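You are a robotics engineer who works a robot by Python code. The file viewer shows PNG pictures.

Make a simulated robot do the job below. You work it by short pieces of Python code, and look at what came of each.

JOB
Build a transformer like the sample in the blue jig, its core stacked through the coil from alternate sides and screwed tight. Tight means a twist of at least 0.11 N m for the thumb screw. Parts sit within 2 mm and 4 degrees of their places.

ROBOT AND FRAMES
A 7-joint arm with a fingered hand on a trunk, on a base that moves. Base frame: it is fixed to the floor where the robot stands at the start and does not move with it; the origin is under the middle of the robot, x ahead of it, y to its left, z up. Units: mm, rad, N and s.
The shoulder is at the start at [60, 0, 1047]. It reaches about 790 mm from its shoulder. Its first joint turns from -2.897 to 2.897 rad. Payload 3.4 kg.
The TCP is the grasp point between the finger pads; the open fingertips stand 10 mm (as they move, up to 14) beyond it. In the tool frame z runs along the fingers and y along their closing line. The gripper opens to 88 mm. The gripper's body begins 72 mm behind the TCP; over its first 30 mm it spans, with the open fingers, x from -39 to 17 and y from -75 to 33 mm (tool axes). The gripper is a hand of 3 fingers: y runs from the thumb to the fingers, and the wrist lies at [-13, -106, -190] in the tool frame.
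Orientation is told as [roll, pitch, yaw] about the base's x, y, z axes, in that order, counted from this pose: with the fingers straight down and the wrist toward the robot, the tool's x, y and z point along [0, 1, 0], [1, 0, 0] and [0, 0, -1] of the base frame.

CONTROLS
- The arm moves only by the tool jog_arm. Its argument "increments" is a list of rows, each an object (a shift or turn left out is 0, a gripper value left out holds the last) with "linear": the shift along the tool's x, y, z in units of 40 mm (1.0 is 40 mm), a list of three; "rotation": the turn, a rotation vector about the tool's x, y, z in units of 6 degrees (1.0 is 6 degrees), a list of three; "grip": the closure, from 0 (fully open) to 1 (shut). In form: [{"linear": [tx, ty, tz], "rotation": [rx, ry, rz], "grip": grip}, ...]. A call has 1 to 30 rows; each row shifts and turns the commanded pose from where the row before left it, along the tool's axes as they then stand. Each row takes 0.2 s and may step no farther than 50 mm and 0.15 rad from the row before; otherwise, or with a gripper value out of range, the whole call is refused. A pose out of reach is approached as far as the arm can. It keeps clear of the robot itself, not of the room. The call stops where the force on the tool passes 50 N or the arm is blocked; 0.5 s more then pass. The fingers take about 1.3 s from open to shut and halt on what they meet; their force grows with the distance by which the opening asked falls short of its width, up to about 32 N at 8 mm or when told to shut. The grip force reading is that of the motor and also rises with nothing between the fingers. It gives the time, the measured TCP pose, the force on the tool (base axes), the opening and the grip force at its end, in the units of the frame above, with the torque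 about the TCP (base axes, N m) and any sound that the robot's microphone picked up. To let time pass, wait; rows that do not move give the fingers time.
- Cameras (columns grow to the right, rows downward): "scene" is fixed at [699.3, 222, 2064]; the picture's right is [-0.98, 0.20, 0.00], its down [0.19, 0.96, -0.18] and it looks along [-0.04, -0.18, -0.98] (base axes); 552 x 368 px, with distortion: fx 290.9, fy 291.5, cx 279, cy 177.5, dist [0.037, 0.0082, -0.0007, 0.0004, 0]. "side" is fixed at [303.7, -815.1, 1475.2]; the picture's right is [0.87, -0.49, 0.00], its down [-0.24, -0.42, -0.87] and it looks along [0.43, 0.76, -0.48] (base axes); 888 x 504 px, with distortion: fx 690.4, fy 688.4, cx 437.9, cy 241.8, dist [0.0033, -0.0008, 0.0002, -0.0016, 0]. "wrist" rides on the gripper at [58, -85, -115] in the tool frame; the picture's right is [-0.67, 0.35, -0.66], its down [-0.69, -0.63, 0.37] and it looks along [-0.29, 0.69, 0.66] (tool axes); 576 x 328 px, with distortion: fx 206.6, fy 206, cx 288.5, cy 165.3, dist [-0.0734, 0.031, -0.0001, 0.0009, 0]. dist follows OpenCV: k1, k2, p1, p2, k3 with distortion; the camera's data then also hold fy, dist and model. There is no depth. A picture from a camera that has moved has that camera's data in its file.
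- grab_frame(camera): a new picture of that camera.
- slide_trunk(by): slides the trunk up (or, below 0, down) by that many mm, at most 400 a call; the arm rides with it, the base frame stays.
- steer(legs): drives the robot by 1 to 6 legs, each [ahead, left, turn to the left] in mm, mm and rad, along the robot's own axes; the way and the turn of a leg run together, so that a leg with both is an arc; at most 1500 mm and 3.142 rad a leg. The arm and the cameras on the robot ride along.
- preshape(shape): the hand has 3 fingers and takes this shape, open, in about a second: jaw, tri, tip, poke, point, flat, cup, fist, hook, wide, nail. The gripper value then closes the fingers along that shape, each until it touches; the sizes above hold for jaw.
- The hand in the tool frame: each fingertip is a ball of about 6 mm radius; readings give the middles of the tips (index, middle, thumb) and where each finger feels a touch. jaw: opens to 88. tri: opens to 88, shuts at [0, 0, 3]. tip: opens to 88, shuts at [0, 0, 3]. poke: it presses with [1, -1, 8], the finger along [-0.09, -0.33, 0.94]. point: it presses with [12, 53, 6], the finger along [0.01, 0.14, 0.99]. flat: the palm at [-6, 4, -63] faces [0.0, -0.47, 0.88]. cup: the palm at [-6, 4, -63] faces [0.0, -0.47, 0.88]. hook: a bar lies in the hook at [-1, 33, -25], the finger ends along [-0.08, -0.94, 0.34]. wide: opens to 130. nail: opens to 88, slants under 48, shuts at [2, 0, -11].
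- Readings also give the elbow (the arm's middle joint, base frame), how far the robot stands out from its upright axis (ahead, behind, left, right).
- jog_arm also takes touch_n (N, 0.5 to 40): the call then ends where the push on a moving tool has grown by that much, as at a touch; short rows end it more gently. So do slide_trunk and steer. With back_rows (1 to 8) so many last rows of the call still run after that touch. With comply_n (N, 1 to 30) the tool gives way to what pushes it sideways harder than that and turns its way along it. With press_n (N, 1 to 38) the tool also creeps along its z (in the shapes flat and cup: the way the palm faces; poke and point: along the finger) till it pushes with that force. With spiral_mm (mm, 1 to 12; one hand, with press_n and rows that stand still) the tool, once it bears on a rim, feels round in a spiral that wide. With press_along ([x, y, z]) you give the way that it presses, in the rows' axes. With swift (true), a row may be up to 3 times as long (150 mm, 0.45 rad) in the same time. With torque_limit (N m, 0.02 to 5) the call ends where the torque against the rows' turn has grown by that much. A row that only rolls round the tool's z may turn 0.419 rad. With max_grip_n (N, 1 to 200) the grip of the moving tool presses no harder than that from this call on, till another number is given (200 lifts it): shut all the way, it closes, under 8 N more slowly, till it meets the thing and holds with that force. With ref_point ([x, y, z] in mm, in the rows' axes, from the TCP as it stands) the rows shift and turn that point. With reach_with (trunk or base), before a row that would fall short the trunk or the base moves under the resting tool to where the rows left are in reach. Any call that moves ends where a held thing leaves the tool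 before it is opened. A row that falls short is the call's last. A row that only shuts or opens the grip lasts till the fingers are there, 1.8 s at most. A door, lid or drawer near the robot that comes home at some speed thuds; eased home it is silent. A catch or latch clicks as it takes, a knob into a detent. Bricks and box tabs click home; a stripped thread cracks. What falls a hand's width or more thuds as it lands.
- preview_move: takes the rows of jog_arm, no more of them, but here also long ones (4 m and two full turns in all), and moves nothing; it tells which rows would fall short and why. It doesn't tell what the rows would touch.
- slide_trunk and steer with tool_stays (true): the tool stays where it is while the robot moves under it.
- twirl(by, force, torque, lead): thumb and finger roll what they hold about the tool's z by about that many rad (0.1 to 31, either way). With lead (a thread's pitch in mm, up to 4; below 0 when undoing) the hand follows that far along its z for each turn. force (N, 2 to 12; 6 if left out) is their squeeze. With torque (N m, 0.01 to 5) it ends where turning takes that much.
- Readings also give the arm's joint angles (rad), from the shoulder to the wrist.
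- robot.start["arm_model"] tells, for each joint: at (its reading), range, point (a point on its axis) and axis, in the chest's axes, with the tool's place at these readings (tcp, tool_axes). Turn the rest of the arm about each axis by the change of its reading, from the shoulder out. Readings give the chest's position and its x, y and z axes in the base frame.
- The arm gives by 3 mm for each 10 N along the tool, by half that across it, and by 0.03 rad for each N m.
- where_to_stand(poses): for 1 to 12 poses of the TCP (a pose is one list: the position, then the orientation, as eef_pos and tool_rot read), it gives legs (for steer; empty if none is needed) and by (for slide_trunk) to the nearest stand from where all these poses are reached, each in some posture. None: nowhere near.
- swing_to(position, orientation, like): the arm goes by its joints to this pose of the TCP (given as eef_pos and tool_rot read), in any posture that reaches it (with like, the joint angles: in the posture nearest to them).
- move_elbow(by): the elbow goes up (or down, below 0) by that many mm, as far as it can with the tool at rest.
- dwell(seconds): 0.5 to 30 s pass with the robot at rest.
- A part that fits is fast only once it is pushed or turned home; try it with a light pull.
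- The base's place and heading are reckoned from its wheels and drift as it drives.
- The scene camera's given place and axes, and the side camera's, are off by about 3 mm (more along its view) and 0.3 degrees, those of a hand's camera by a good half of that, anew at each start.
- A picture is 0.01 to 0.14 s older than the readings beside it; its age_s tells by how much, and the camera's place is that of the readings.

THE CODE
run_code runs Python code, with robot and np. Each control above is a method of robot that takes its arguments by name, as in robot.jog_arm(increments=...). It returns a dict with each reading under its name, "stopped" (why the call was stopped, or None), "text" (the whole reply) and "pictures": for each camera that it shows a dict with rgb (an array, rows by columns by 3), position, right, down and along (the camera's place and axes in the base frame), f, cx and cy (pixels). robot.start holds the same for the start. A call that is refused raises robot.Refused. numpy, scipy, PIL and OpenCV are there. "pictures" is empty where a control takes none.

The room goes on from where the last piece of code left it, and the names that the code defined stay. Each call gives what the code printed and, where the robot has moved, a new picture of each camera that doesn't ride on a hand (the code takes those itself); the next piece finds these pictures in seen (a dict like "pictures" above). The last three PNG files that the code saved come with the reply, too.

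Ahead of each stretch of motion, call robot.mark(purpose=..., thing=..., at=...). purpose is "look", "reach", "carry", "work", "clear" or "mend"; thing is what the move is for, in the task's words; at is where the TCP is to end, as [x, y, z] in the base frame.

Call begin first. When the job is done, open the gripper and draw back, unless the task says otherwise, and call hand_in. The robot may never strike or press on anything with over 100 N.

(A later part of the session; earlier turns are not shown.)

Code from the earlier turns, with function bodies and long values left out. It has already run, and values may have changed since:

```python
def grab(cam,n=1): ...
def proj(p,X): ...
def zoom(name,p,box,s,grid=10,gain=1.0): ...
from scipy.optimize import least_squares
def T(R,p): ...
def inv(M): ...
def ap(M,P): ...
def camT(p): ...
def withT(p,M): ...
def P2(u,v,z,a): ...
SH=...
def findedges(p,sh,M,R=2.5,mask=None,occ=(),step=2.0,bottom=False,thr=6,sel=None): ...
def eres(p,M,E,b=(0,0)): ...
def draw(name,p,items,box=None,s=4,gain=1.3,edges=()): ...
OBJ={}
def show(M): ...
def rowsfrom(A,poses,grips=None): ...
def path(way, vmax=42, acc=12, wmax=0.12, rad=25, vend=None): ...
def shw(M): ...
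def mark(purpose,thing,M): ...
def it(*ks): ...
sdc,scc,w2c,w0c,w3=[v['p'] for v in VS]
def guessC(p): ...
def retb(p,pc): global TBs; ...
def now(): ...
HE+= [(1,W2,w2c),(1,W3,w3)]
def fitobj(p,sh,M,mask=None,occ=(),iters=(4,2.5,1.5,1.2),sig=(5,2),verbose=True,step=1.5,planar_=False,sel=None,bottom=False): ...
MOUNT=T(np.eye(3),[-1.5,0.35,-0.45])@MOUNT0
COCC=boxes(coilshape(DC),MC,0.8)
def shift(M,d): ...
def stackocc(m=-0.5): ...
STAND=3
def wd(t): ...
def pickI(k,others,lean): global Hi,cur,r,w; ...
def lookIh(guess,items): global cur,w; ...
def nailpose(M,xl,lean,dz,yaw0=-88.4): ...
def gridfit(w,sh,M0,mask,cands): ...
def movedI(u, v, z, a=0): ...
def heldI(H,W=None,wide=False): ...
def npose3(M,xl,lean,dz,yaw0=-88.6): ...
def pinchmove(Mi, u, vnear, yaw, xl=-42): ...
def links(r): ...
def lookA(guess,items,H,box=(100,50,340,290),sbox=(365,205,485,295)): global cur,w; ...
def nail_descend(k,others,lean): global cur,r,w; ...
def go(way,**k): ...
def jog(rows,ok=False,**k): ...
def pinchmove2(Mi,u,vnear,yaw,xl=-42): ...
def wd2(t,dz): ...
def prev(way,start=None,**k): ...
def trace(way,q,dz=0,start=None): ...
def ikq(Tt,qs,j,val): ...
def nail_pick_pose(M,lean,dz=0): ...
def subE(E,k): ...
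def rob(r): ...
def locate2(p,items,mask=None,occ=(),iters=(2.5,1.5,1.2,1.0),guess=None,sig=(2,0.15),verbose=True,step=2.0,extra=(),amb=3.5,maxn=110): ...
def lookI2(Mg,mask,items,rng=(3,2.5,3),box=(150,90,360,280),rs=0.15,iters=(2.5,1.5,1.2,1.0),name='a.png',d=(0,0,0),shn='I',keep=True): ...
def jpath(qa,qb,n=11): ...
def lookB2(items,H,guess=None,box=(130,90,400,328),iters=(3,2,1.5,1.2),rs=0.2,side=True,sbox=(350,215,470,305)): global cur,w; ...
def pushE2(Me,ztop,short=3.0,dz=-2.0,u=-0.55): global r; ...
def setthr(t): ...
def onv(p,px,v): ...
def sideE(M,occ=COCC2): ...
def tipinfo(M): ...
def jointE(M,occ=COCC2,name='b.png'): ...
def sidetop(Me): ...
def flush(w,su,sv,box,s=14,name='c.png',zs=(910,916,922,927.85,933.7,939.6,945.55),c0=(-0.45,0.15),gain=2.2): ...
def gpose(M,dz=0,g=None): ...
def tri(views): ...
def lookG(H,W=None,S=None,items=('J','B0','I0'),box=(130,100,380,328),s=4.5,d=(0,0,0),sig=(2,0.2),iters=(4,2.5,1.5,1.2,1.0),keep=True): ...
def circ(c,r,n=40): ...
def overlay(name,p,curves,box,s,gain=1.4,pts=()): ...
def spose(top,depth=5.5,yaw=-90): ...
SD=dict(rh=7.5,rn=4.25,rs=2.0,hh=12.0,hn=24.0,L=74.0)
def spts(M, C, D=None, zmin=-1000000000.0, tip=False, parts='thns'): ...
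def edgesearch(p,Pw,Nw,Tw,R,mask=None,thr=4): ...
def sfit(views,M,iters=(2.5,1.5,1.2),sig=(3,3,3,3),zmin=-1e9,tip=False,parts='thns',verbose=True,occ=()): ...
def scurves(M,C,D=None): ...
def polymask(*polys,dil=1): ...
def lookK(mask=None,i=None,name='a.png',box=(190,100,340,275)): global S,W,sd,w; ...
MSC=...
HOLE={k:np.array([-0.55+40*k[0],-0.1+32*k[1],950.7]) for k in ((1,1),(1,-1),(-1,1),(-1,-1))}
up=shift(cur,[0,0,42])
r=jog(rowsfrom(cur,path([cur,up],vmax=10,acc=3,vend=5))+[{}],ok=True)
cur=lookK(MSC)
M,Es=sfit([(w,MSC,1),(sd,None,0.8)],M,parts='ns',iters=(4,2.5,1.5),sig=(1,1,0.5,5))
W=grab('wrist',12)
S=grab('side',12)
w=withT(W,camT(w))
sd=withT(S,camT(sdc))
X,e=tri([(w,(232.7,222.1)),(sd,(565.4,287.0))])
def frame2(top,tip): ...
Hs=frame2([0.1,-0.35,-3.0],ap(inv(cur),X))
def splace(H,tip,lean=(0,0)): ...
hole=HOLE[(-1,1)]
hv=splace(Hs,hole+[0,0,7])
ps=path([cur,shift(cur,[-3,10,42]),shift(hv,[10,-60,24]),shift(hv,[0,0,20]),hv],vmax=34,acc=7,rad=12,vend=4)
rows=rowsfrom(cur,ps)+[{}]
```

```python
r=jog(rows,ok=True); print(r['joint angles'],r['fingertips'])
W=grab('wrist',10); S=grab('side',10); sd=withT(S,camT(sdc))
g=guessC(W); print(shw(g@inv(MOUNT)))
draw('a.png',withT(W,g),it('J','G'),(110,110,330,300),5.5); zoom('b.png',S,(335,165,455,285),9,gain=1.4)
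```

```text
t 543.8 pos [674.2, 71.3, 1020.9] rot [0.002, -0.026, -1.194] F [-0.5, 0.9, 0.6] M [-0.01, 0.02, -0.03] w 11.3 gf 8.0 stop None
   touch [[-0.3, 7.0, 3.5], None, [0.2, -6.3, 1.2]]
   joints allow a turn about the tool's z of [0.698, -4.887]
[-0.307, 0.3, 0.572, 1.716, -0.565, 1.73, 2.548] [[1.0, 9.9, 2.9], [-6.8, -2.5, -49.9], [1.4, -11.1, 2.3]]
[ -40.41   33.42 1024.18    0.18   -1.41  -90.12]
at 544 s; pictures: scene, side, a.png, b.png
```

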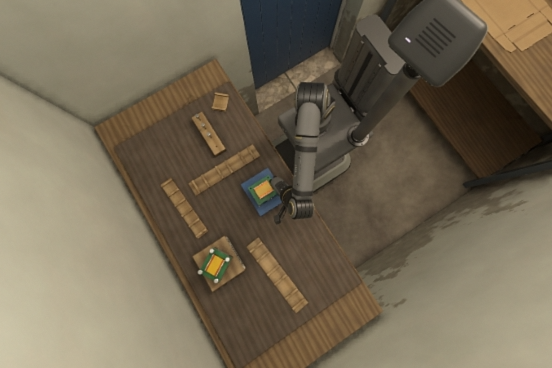

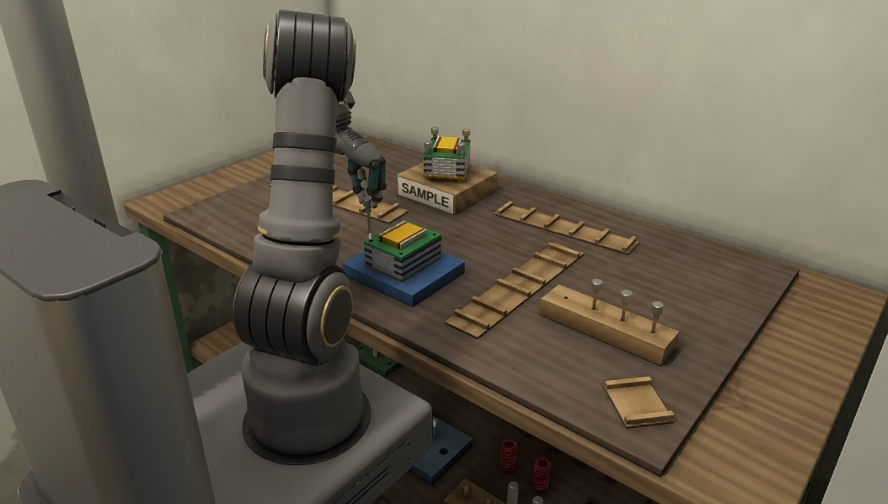

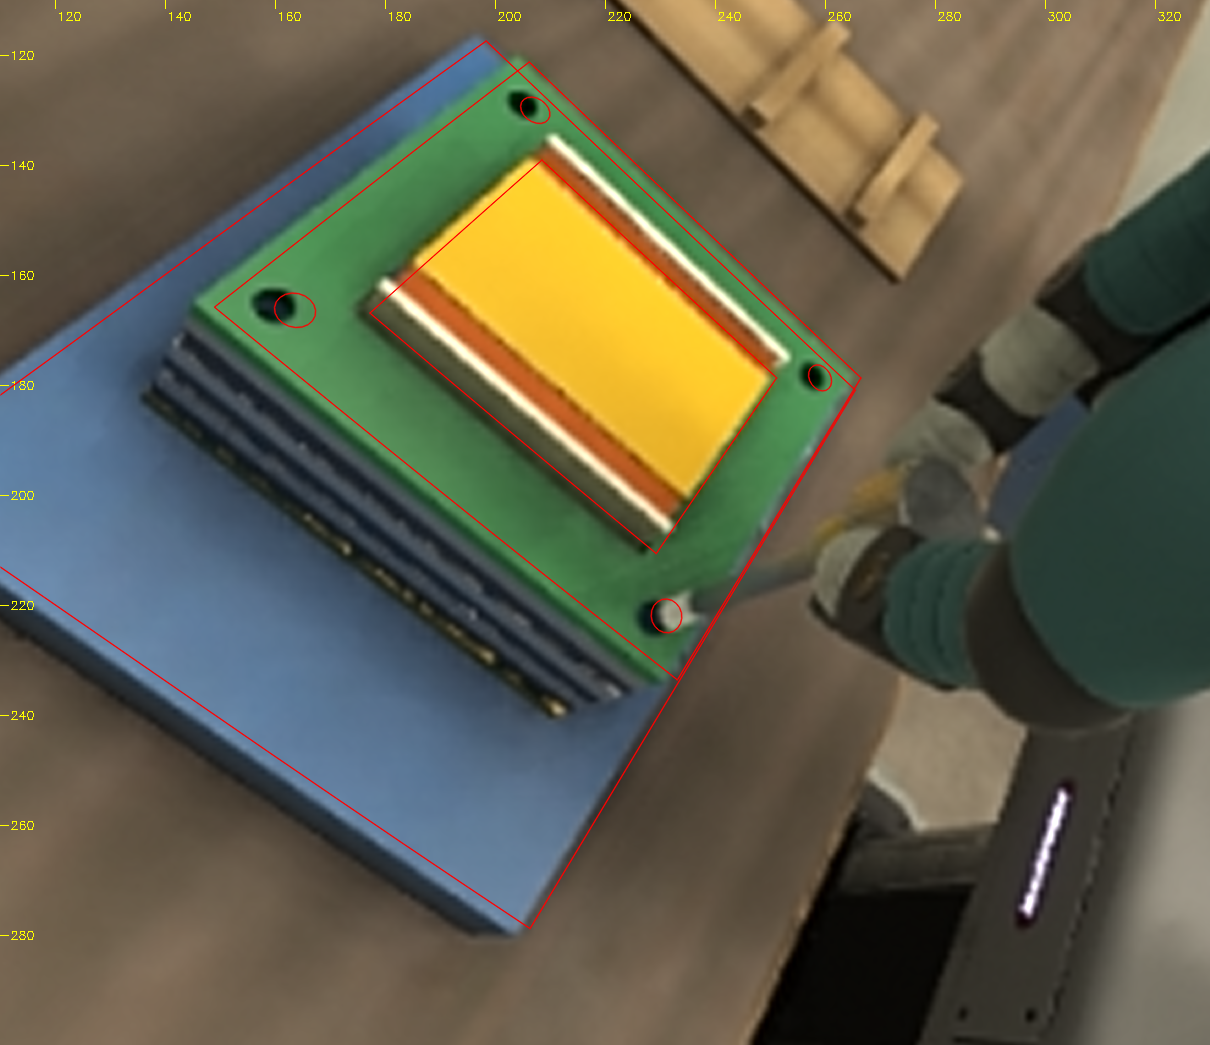

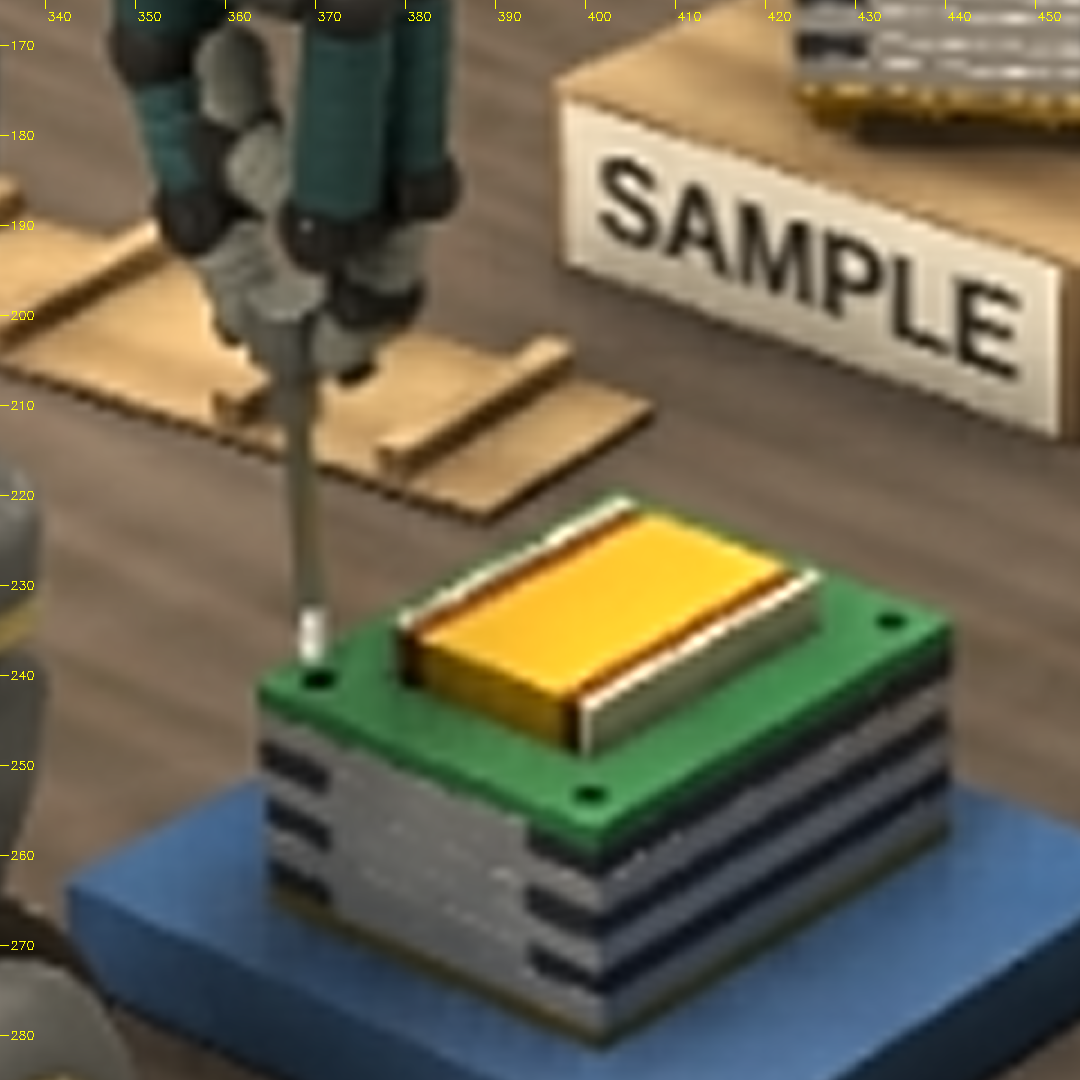

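```python
def sideloc(S,occ=()):
    # side camera, nudged so that the green frame's holes and edges fit
    sd=withT(S,camT(sdc)); Mg=OBJ['G'][1]
    for R in (1.5,1.0):
        E=findedges(sd,SH['G'],Mg,R,None,COCC+list(occ),step=1.5)
        def mk(x): q=dict(sd); q['cx']=sd['cx']+x[0]; q['cy']=sd['cy']+x[1]; return q
        s=least_squares(lambda x: np.r_[eres(mk(x),Mg,E,x[2:])*E['w']/0.25,x[2:]/0.15],np.zeros(4),loss='soft_l1'); sd=mk(s.x)
    print('side shift',round(sd['cx']-S['cx'],2),round(sd['cy']-S['cy'],2),len(E['P']))
    return sd
def lookS(mask,W=None,S=None,d=(0,0,0),occ=(),iters=(4,2.5,1.5,1.2,1.0)):
    W=grab('wrist',10) if W is None else W; S=grab('side',10) if S is None else S
    g=shift(guessC(W),d)
    w,Es=locate2(W,it('J','G'),mask,occ=COCC+stackocc()+list(occ),guess=g,sig=(2,0.2),iters=iters); c=retb(W,w); HE.append((STAND,W,w)); print('tcp',shw(c))
    return c,w,sideloc(S,occ),Es
cur,w,sd,Es=lookS(MSC,W,S,d=(-2.5,-1.5,0))
Mg2,_=fitobj(w,SH['G'],OBJ['G'][1],MSC,occ=COCC,planar_=True,iters=(1.2,1)); print(show(Mg2))
M=cur@Hs
M,E2=sfit([(w,MSC,1),(sd,None,0.8)],M,parts='ns',tip=True,iters=(2,1.5,1.2),sig=(1,1,0.5,3)); print(show(M),'tip',ap(M,[0,0,-71]),'hole',ap(OBJ['G'][1],[-40,32,0]))
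gh=[circ(ap(OBJ['G'][1],[-40,32,0]),3)]
overlay('a.png',w,scurves(M,w['position'])+gh,(215,188,295,240),15,pts=E2[0]['m']); overlay('b.png',sd,scurves(M,sd['position'])+gh,(350,190,390,250),17,pts=E2[1]['m'])
draw('c.png',w,it('J','G'),(110,110,330,300),5.5,edges=Es)
```

```text
locate2 [(162, 0.04), (175, 0.07)] bias [0.01 0.  ] dpos [ 0.13 -0.84 -1.59] drot [-0.   -0.01  0.09]
tcp [ -42.63   30.99 1022.58    0.19   -1.42  -90.03]
side shift 0.08 0.02 321
fit n 269 mad 0.098 bias [0.05 0.  ] sd [   0.04    0.04 1000.    570.    570.      0.05]
[ -0.77  -0.3  950.7    0.     0.    -0.14]
 sfit {'e': (5, -0.19), 'n': (5, -0.36), 's': (52, -0.24)} sfit {'e': (5, 0.03), 'n': (8, 0.09), 's': (54, 0.07)} sd [0.64 0.82 0.29 0.7  0.55]
[ -43.3    32.25 1026.22   -0.51   -1.43   -0.01] tip [-41.53  31.62 955.24] hole [-40.65  31.73 950.7 ]
at 544 s; pictures: a.png, b.png, c.png
```

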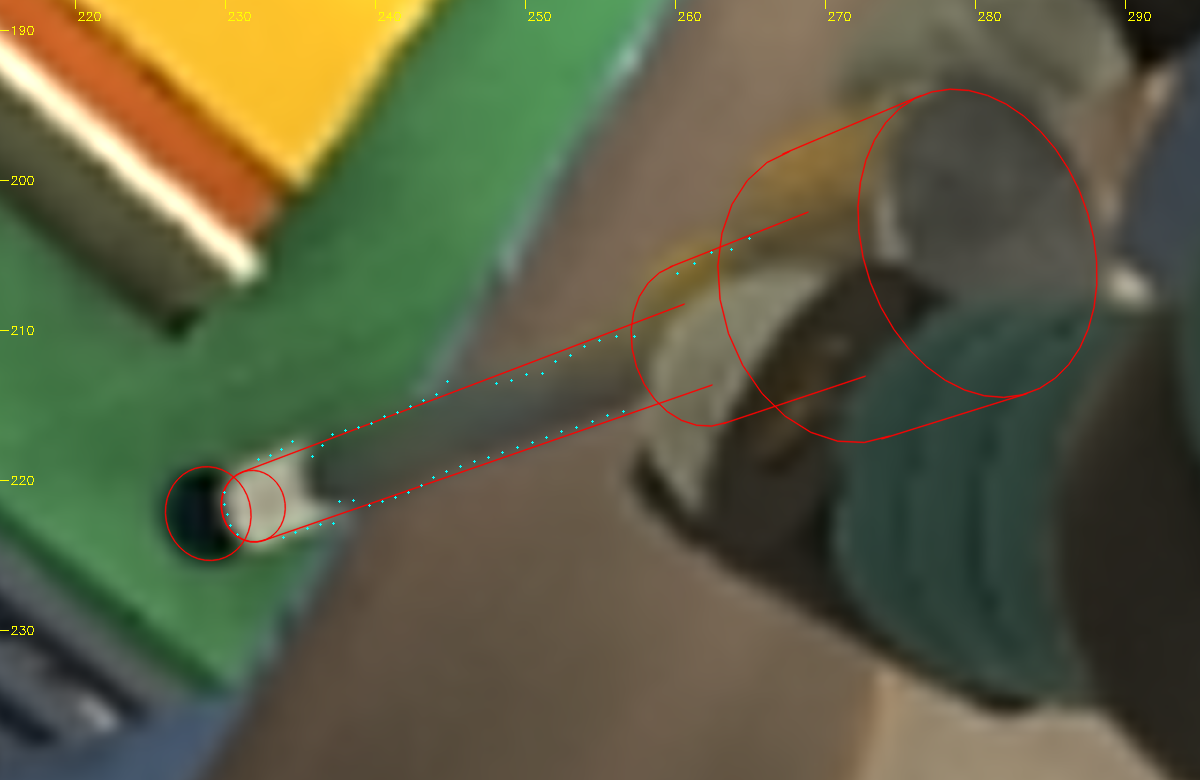

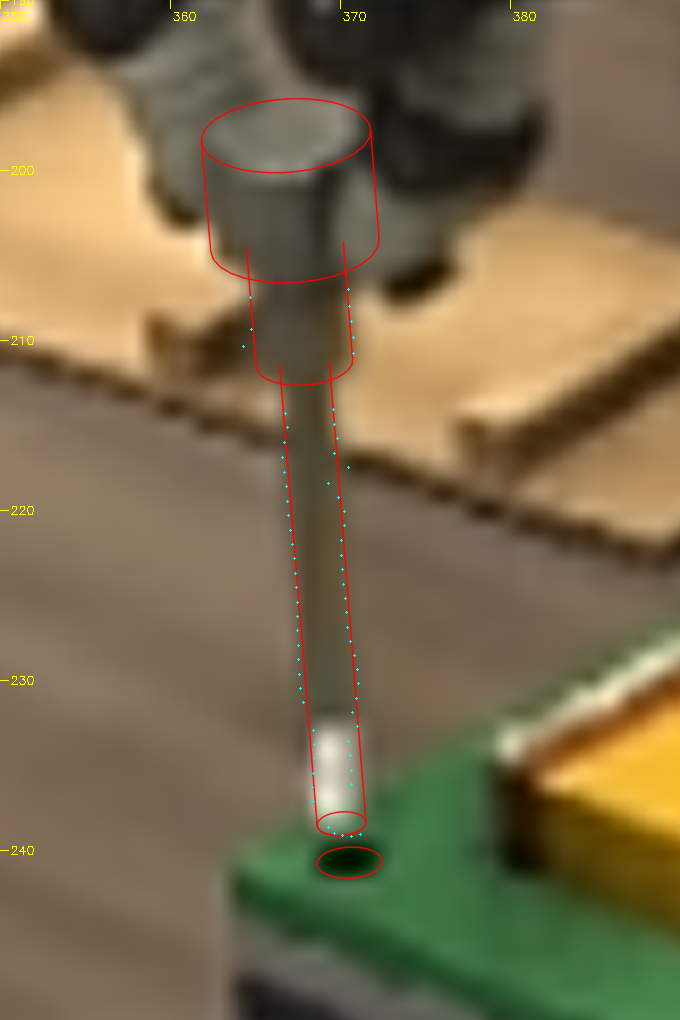

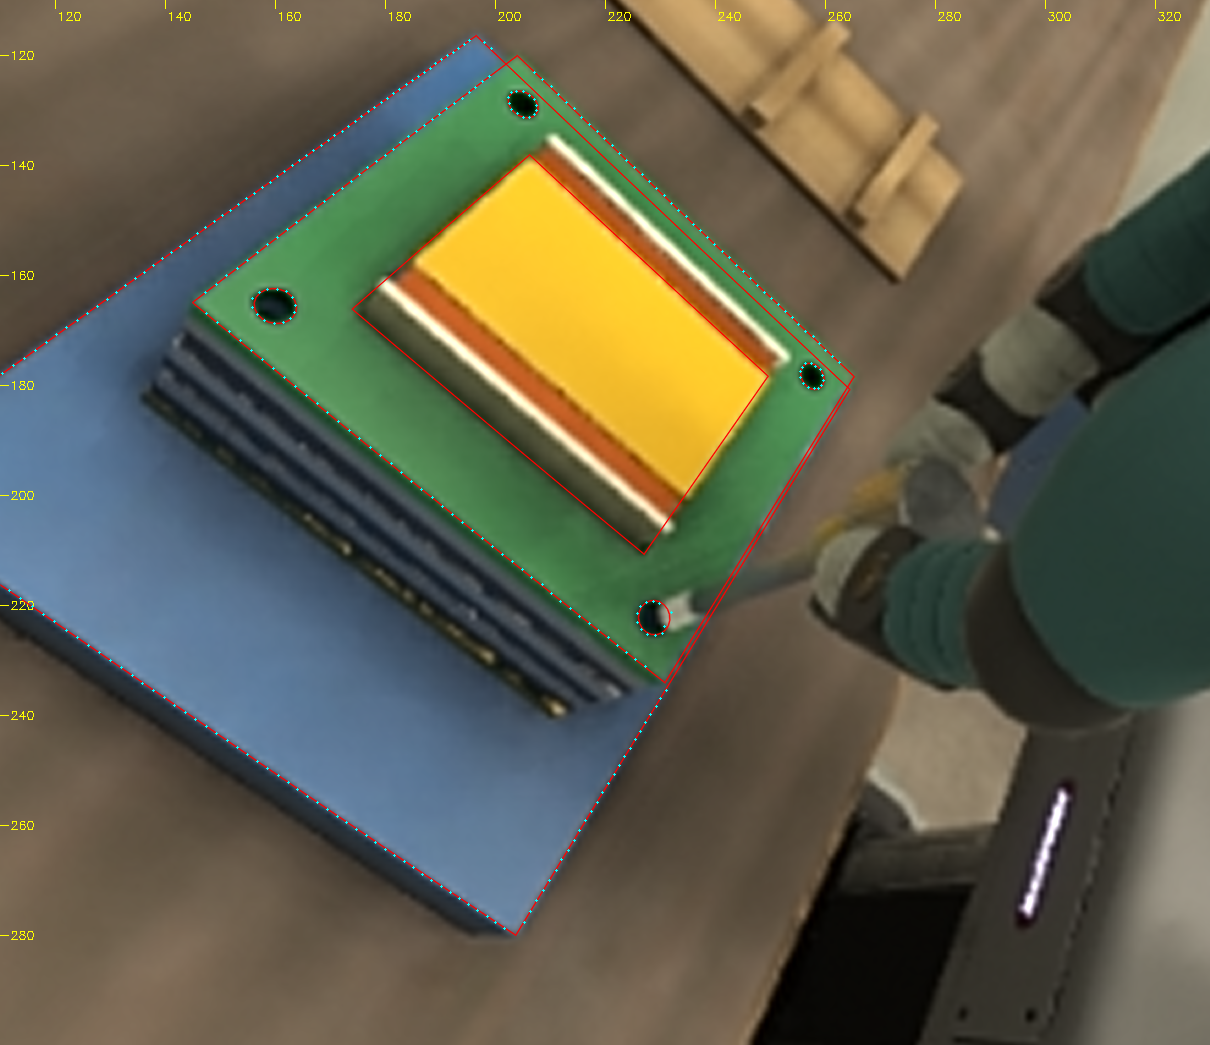

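```python
OBJ['G']=('G',P2(-0.72,-0.3,950.7,-0.1))
def screwpose(cur,w,sd,Hs,hole,mask=None,show_=True):
    mask=MSC if mask is None else mask
    M,E2=sfit([(w,mask,1),(sd,None,0.8)],cur@Hs,parts='tns',tip=True,iters=(2.5,1.5,1.2),sig=(0.4,0.4,0.4,3),zmin=951.5)
    tip=ap(M,[0,0,-SD['L']]); print('top',M[:3,3],'tip',tip,'hole',hole,'off',tip-hole,'top in tool',ap(inv(cur),M[:3,3]))
    gh=[circ(hole,3)]
    overlay('a.png',w,scurves(M,w['position'])+gh,(215,188,295,240),15,pts=E2[0]['m']); a=proj(sd,M[:3,3])[0]
    overlay('b.png',sd,scurves(M,sd['position'])+gh,(int(a[0])-20,int(a[1])-8,int(a[0])+20,int(a[1])+52),17,pts=E2[1]['m'])
    return inv(cur)@M
AIM={(-1,1):np.array([-40.62,31.9,950.7])}
hole=AIM[(-1,1)]
Hs=screwpose(cur,w,sd,Hs,hole)
t1=splace(Hs,hole+[0,0,1.6]); print(shw(t1))
r=jog(rowsfrom(cur,path([cur,t1],acc=1.5))+[{},{}],ok=True)
cur,w,sd,Es=lookS(MSC); Hs=screwpose(cur,w,sd,Hs,hole)
```

```text
sfit {'e': (5, -0.16), 'n': (5, -0.34), 's': (51, -0.2), 't': (11, -0.07)} sfit {'e': (5, 0.09), 'n': (7, 0.0), 's': (56, 0.05), 't': (15, -0.16)} sd [0.2  0.19 0.17 0.21 0.23]
top [ -43.74   31.42 1026.35] tip [-41.5   31.69 955.38] hole [-40.62  31.9  950.7 ] off [-0.88 -0.21  4.68] top in tool [-1.1  -0.34 -3.78]
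[ -39.63   31.46 1019.5    -1.62   -1.63  -89.96]
t 545.3 pos [675.6, 72.9, 1018.7] rot [-0.027, -0.028, -1.191] F [-0.8, -0.2, -0.6] M [-0.01, 0.0, 0.0] w 11.3 gf 8.0 stop None
   mean force [-0.45, 0.17, -0.35]
   touch [[0.0, 7.1, 2.9], None, [-0.1, -7.3, 2.8]]
   joints allow a turn about the tool's z of [0.698, -4.887]
locate2 [(161, 0.05), (176, 0.07)] bias [-0.02 -0.  ] dpos [1.29 0.96 1.18] drot [-0.01 -0.03  0.01]
tcp [ -39.88   31.6  1019.46   -1.53   -1.42  -89.93]
side shift 0.07 0.01 322
 sfit {'e': (5, -0.27), 'n': (5, -0.47), 's': (53, -0.07), 't': (11, -0.35)} sfit {'e': (5, -0.52), 'n': (10, 0.01), 's': (50, -0.02), 't': (12, -0.38)} sd [0.21 0.23 0.21 0.24 0.23]
top [ -40.71   32.34 1023.76] tip [-40.51  32.57 952.76] hole [-40.62  31.9  950.7 ] off [0.11 0.67 2.06] top in tool [-0.94 -0.63 -4.29]
at 545 s; pictures: scene, side, a.png, b.png
```

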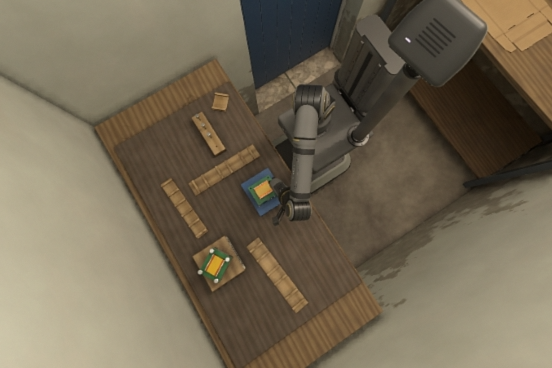

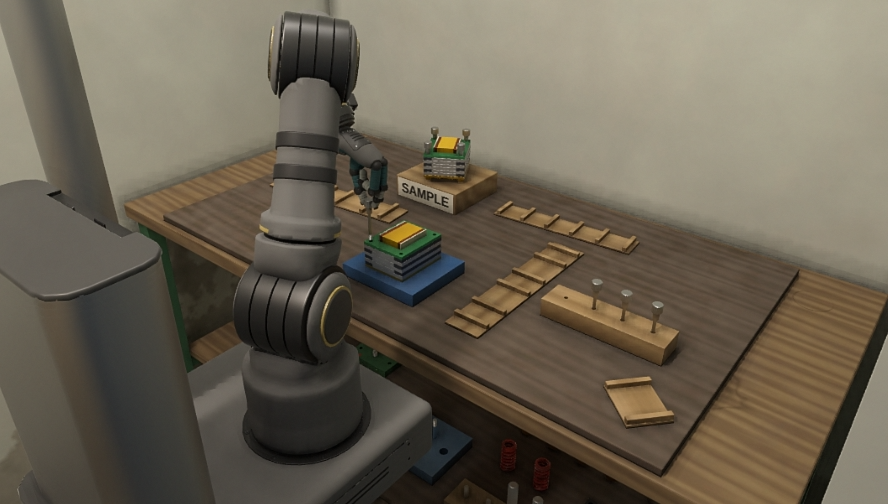

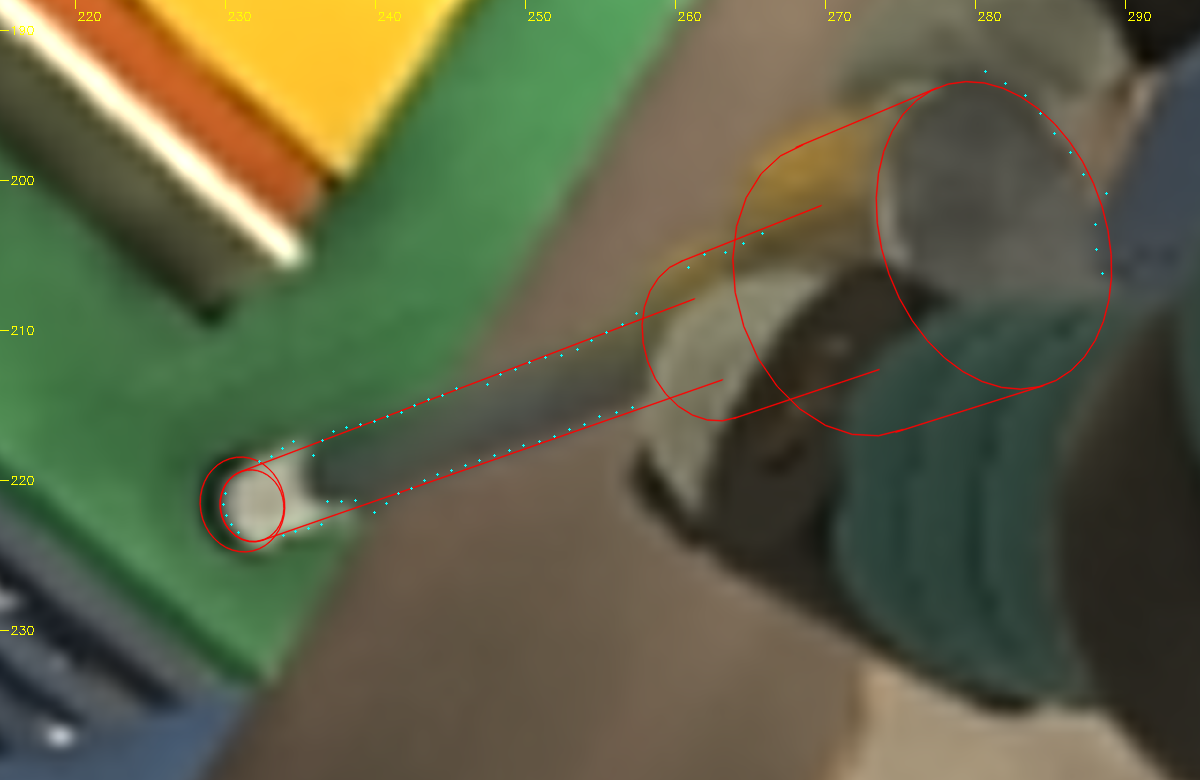

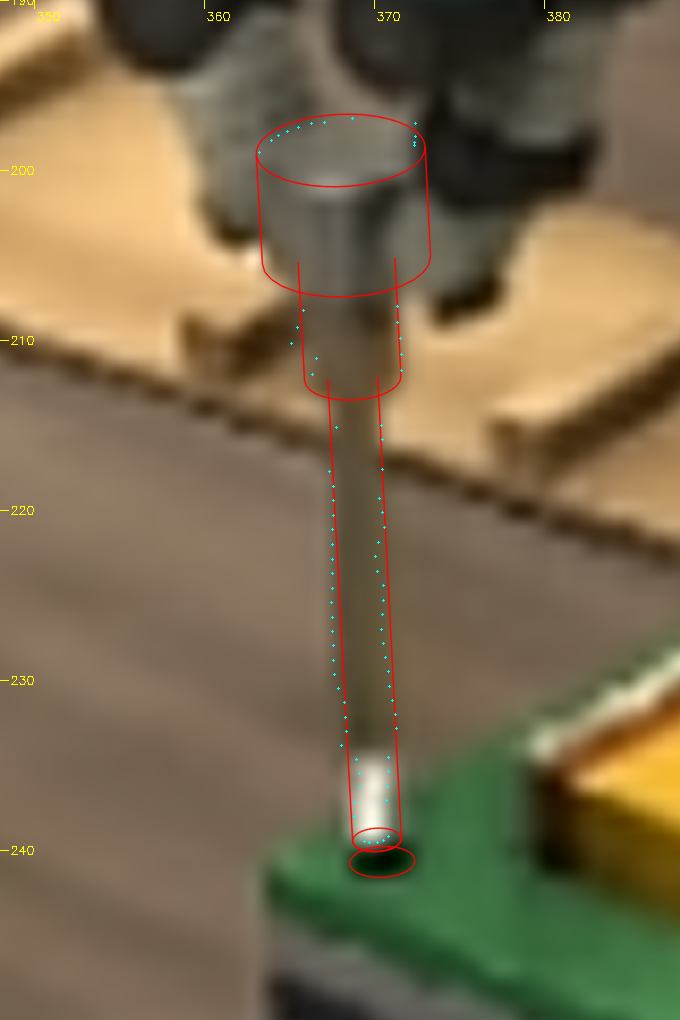

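```python
t1=shift(cur,[0.05,-0.6,-0.2]); dz=np.cumsum([1,1.2,1.5,1.5,2,2,2.5,2.5,2.5,2.5,2.5,2.5,2.5,2.5,2.5,2.5,2,2,1.5,1.5])
ps=[t1,t1]+[shift(t1,[0,0,-d]) for d in dz]; print(dz[-1])
r=jog(rowsfrom(cur,ps)+[{}],ok=True,touch_n=2.5)
cur,w,sd,Es=lookS(MSC)
M,E2=sfit([(w,MSC,1),(sd,None,0.8)],cur@Hs,parts='tns',iters=(2.5,1.5,1.2),sig=(0.6,0.6,1.0,2),zmin=953); print(show(M),'tip',ap(M,[0,0,-71]),'in tool',show(inv(cur)@M))
gh=[circ(hole,3)]
overlay('a.png',w,scurves(M,w['position'])+gh,(215,188,295,240),15,pts=E2[0]['m']); overlay('b.png',sd,scurves(M,sd['position'])+gh,(345,195,405,280),12,pts=E2[1]['m'])
```

```text
41.2
t 548.0 pos [677.0, 72.0, 1007.4] rot [-0.027, -0.028, -1.191] F [-0.5, 0.2, 0.9] M [0.0, 0.01, -0.02] w 10.1 gf 8.1 stop stopped in row 11: the force on the tool changed by as much as was asked; the commanded pose now lies on the row's line, as far along as the tool got
   touch [[0.6, 6.6, 2.6], None, [-0.2, -7.0, 3.1]]
   joints allow a turn about the tool's z of [0.698, -4.887]
   stopped in row 11 the force on the tool changed by as much as was asked; the commanded pose now lies on the row's line, as far along as the tool got
locate2 [(161, 0.06), (199, 0.1)] bias [-0.01  0.01] dpos [-0.68  0.95 -2.43] drot [ 0.05 -0.04  0.02]
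tcp [ -39.08   30.95 1007.68   -1.54   -1.41  -89.98]
side shift 0.08 0.03 320
 sfit {'n': (5, -0.33), 's': (34, -0.1), 't': (11, -0.01)} sfit {'n': (9, -0.03), 's': (42, -0.1), 't': (16, -0.19)} sd [0.22 0.25 0.19 0.95 0.74]
[ -40.19   31.86 1011.83    0.32   -1.16   -0.02] tip [-38.76  32.25 940.85] in tool [  -1.22   -0.81   -4.14 -178.27    2.69    0.07]
at 548 s; pictures: scene, side, a.png, b.png
```

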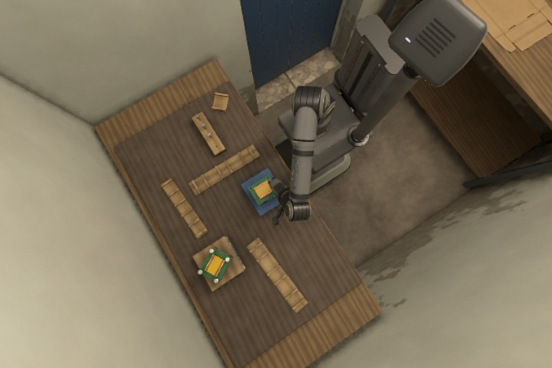

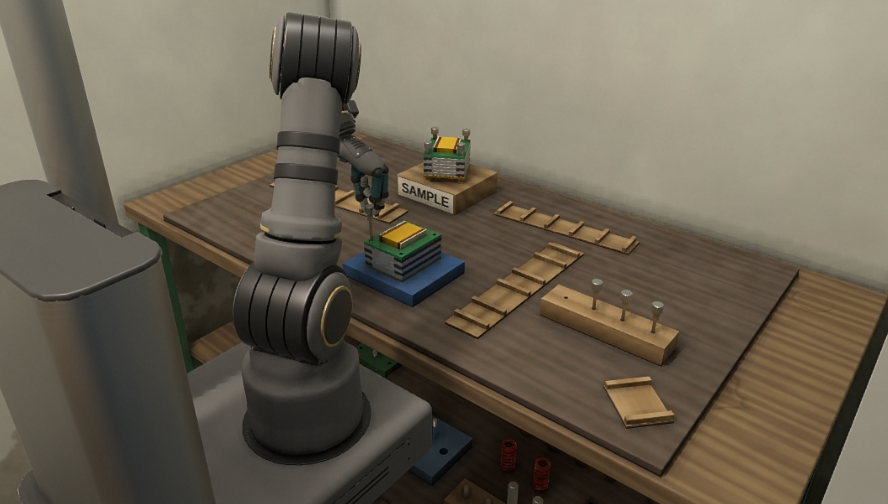

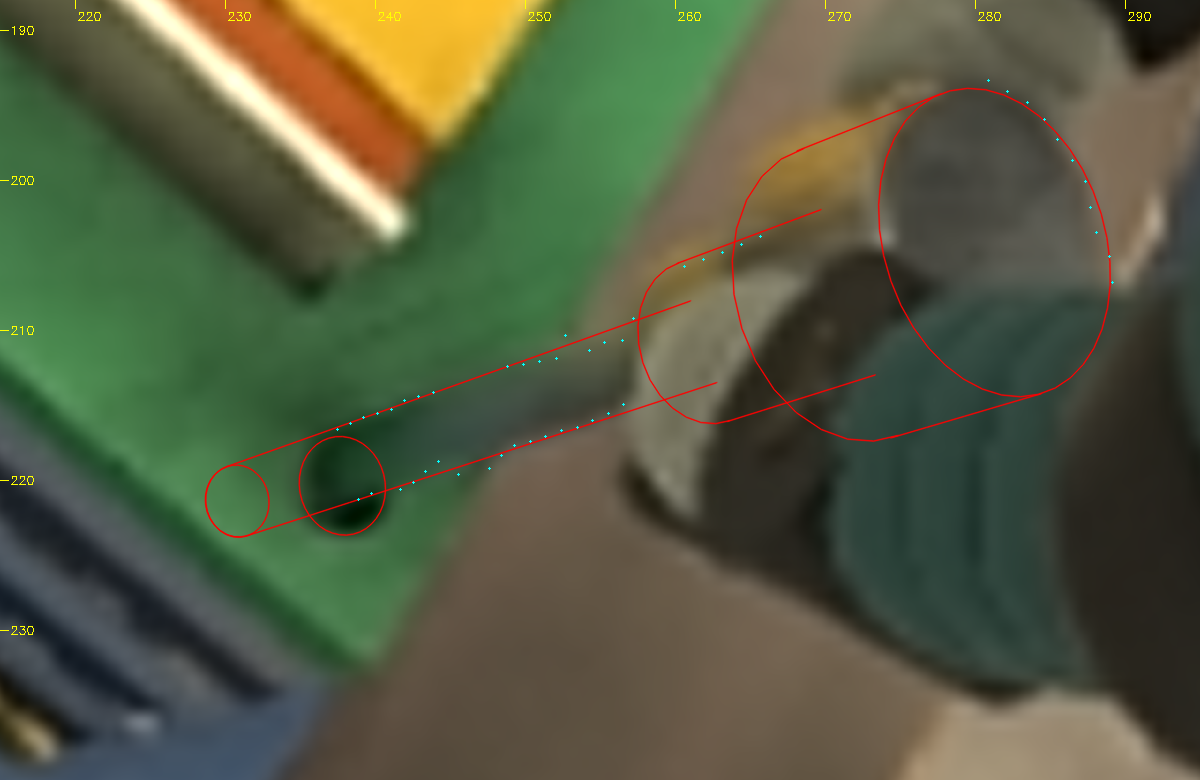

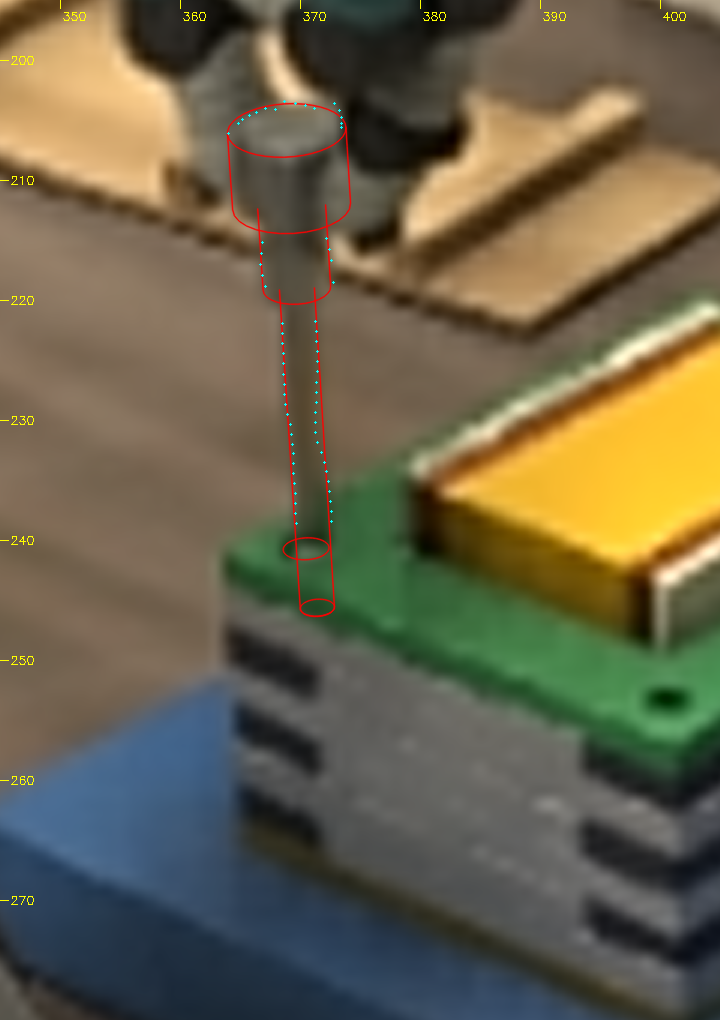

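```python
Hs=inv(cur)@M
t1=shift(cur,[-1.35,0.05,0.5]); dz=np.cumsum([1,1,1.2,1.5,2,2,2,2.5,2.5,2.5,2.5,2.5,2,2,1.5,1.5])
ps=[t1,t1]+[shift(t1,[0,0,-d]) for d in dz]; print(dz[-1])
r=jog(rowsfrom(cur,ps)+[{}],ok=True,touch_n=2.5)
def inhole(hole,Hs,mask=None):
    global cur,w,sd,M
    mask=MSC if mask is None else mask
    cur,w,sd,Es=lookS(mask)
    M,E2=sfit([(w,mask,1),(sd,None,0.8)],cur@Hs,parts='tns',iters=(2.5,1.5,1.2),sig=(0.6,0.6,1.0,2),zmin=953)
    k=(M[2,3]-950.7); print(show(M),'at frame',ap(M,[0,0,-k])-hole,'tip',ap(M,[0,0,-71]),'in tool',show(inv(cur)@M))
    gh=[circ(hole,3)]; a=proj(sd,hole)[0]
    overlay('a.png',w,scurves(M,w['position'])+gh,(215,188,295,240),15,pts=E2[0]['m']); overlay('b.png',sd,scurves(M,sd['position'])+gh,(int(a[0])-30,int(a[1])-45,int(a[0])+30,int(a[1])+35),12,pts=E2[1]['m'])
    return inv(cur)@M
Hs=inhole(hole,Hs)
```

```text
30.2
t 551.8 pos [675.2, 71.0, 983.3] rot [-0.027, -0.028, -1.191] F [0.3, 1.6, 1.0] M [0.0, -0.02, -0.02] w 11.8 gf 8.4 stop stopped in row 16: the force on the tool changed by as much as was asked; the commanded pose now lies on the row's line, as far along as the tool got
   touch [[0.6, 6.0, 3.0], None, [-0.3, -8.8, 2.1]]
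   joints allow a turn about the tool's z of [0.698, -5.76]
   stopped in row 16 the force on the tool changed by as much as was asked; the commanded pose now lies on the row's line, as far along as the tool got
locate2 [(163, 0.05), (191, 0.08)] bias [-0.01  0.  ] dpos [ 0.66 -0.99  1.84] drot [-0.01 -0.07 -0.03]
tcp [-40.92  30.67 984.24  -1.49  -1.46 -89.94]
side shift 0.1 -0.0 321
 sfit {'n': (5, -0.63), 's': (10, 0.05), 't': (10, -0.06)} sfit {'n': (10, 0.02), 's': (11, 0.06), 't': (18, -0.1)} sd [0.3  0.3  0.2  1.32 1.05]
[-42.01  31.77 988.47   0.24  -1.78   0.02] at frame [-0.22  0.03  0.02] tip [-39.81  32.07 917.51] in tool [  -1.2    -1.     -4.23 -178.3     3.27    0.09]
at 552 s; pictures: scene, side, a.png, b.png
```

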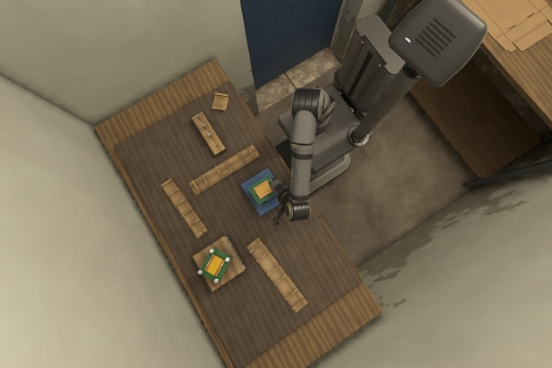

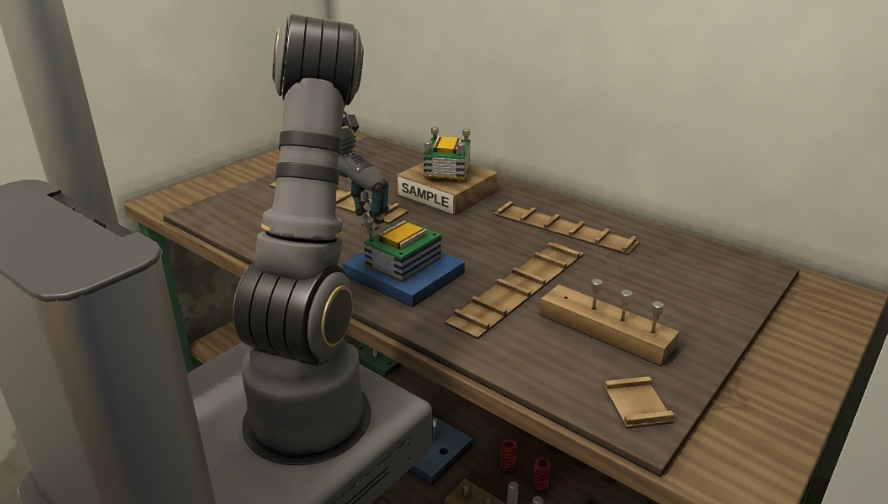

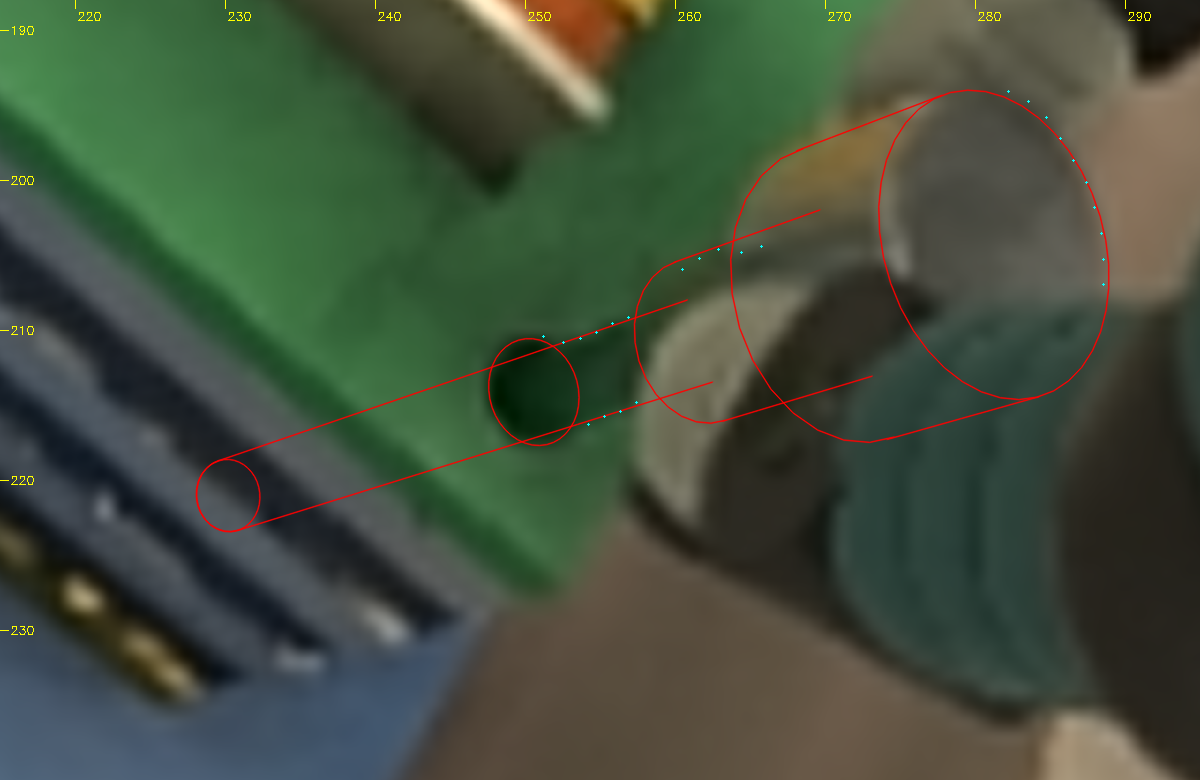

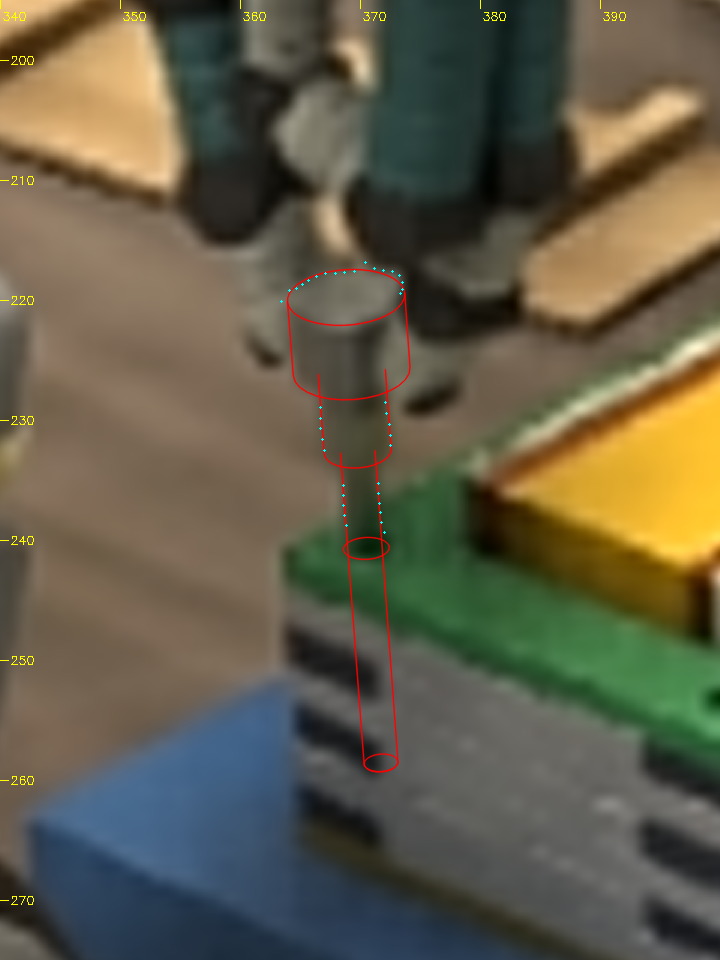

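```python
tipn=np.array([-40.55,32.15,ap(M,[0,0,-71])[2]+0.5])
t1=splace(Hs,tipn); t1=shift(t1,[0,0.3,0]); print(shw(cur),shw(t1))
dz=np.cumsum([1,1,1.2,1.5,1.5,1.5,1.5,1.2,1.2,1.2,1,1])
ps=path([cur,t1],acc=1.5)+[t1]+[shift(t1,[0,0,-d]) for d in dz]; print(dz[-1])
r=jog(rowsfrom(cur,ps)+[{}],ok=True,touch_n=2.5)
Hs=inhole(hole,Hs)
```

```text
[-40.92  30.67 984.24  -1.49  -1.46 -89.94] [-39.59  31.32 984.75  -3.27  -1.69 -89.91]
14.799999999999997
t 555.9 pos [676.7, 71.6, 973.0] rot [-0.051, -0.035, -1.192] F [-0.5, 0.5, 2.3] M [0.02, 0.0, 0.02] w 11.2 gf 7.6 stop stopped in row 18: the force on the tool changed by as much as was asked; the commanded pose now lies on the row's line, as far along as the tool got
   touch [[0.9, 6.5, 2.0], None, [-0.8, -7.5, 2.2]]
   joints allow a turn about the tool's z of [1.396, -1.92]
   stopped in row 18 the force on the tool changed by as much as was asked; the commanded pose now lies on the row's line, as far along as the tool got
locate2 [(162, 0.07), (162, 0.12)] bias [0.   0.01] dpos [-0.76  0.54 -0.36] drot [ 0.07 -0.06  0.13]
tcp [-38.91  31.02 973.17  -2.92  -1.84 -89.9 ]
side shift 0.12 -0.0 293
 sfit {'n': (5, -0.15), 't': (12, -0.11)} sfit {'n': (8, -0.29), 't': (13, -0.3)} sd [0.38 0.35 0.27 1.56 1.52]
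[-40.89  32.53 977.13  -0.62   0.65   0.01] at frame [-0.57  0.34  0.  ] tip [-41.69  31.76 906.14] in tool [  -2.18   -1.38   -3.9  -178.78    2.27    0.07]
at 556 s; pictures: scene, side, a.png, b.png
```

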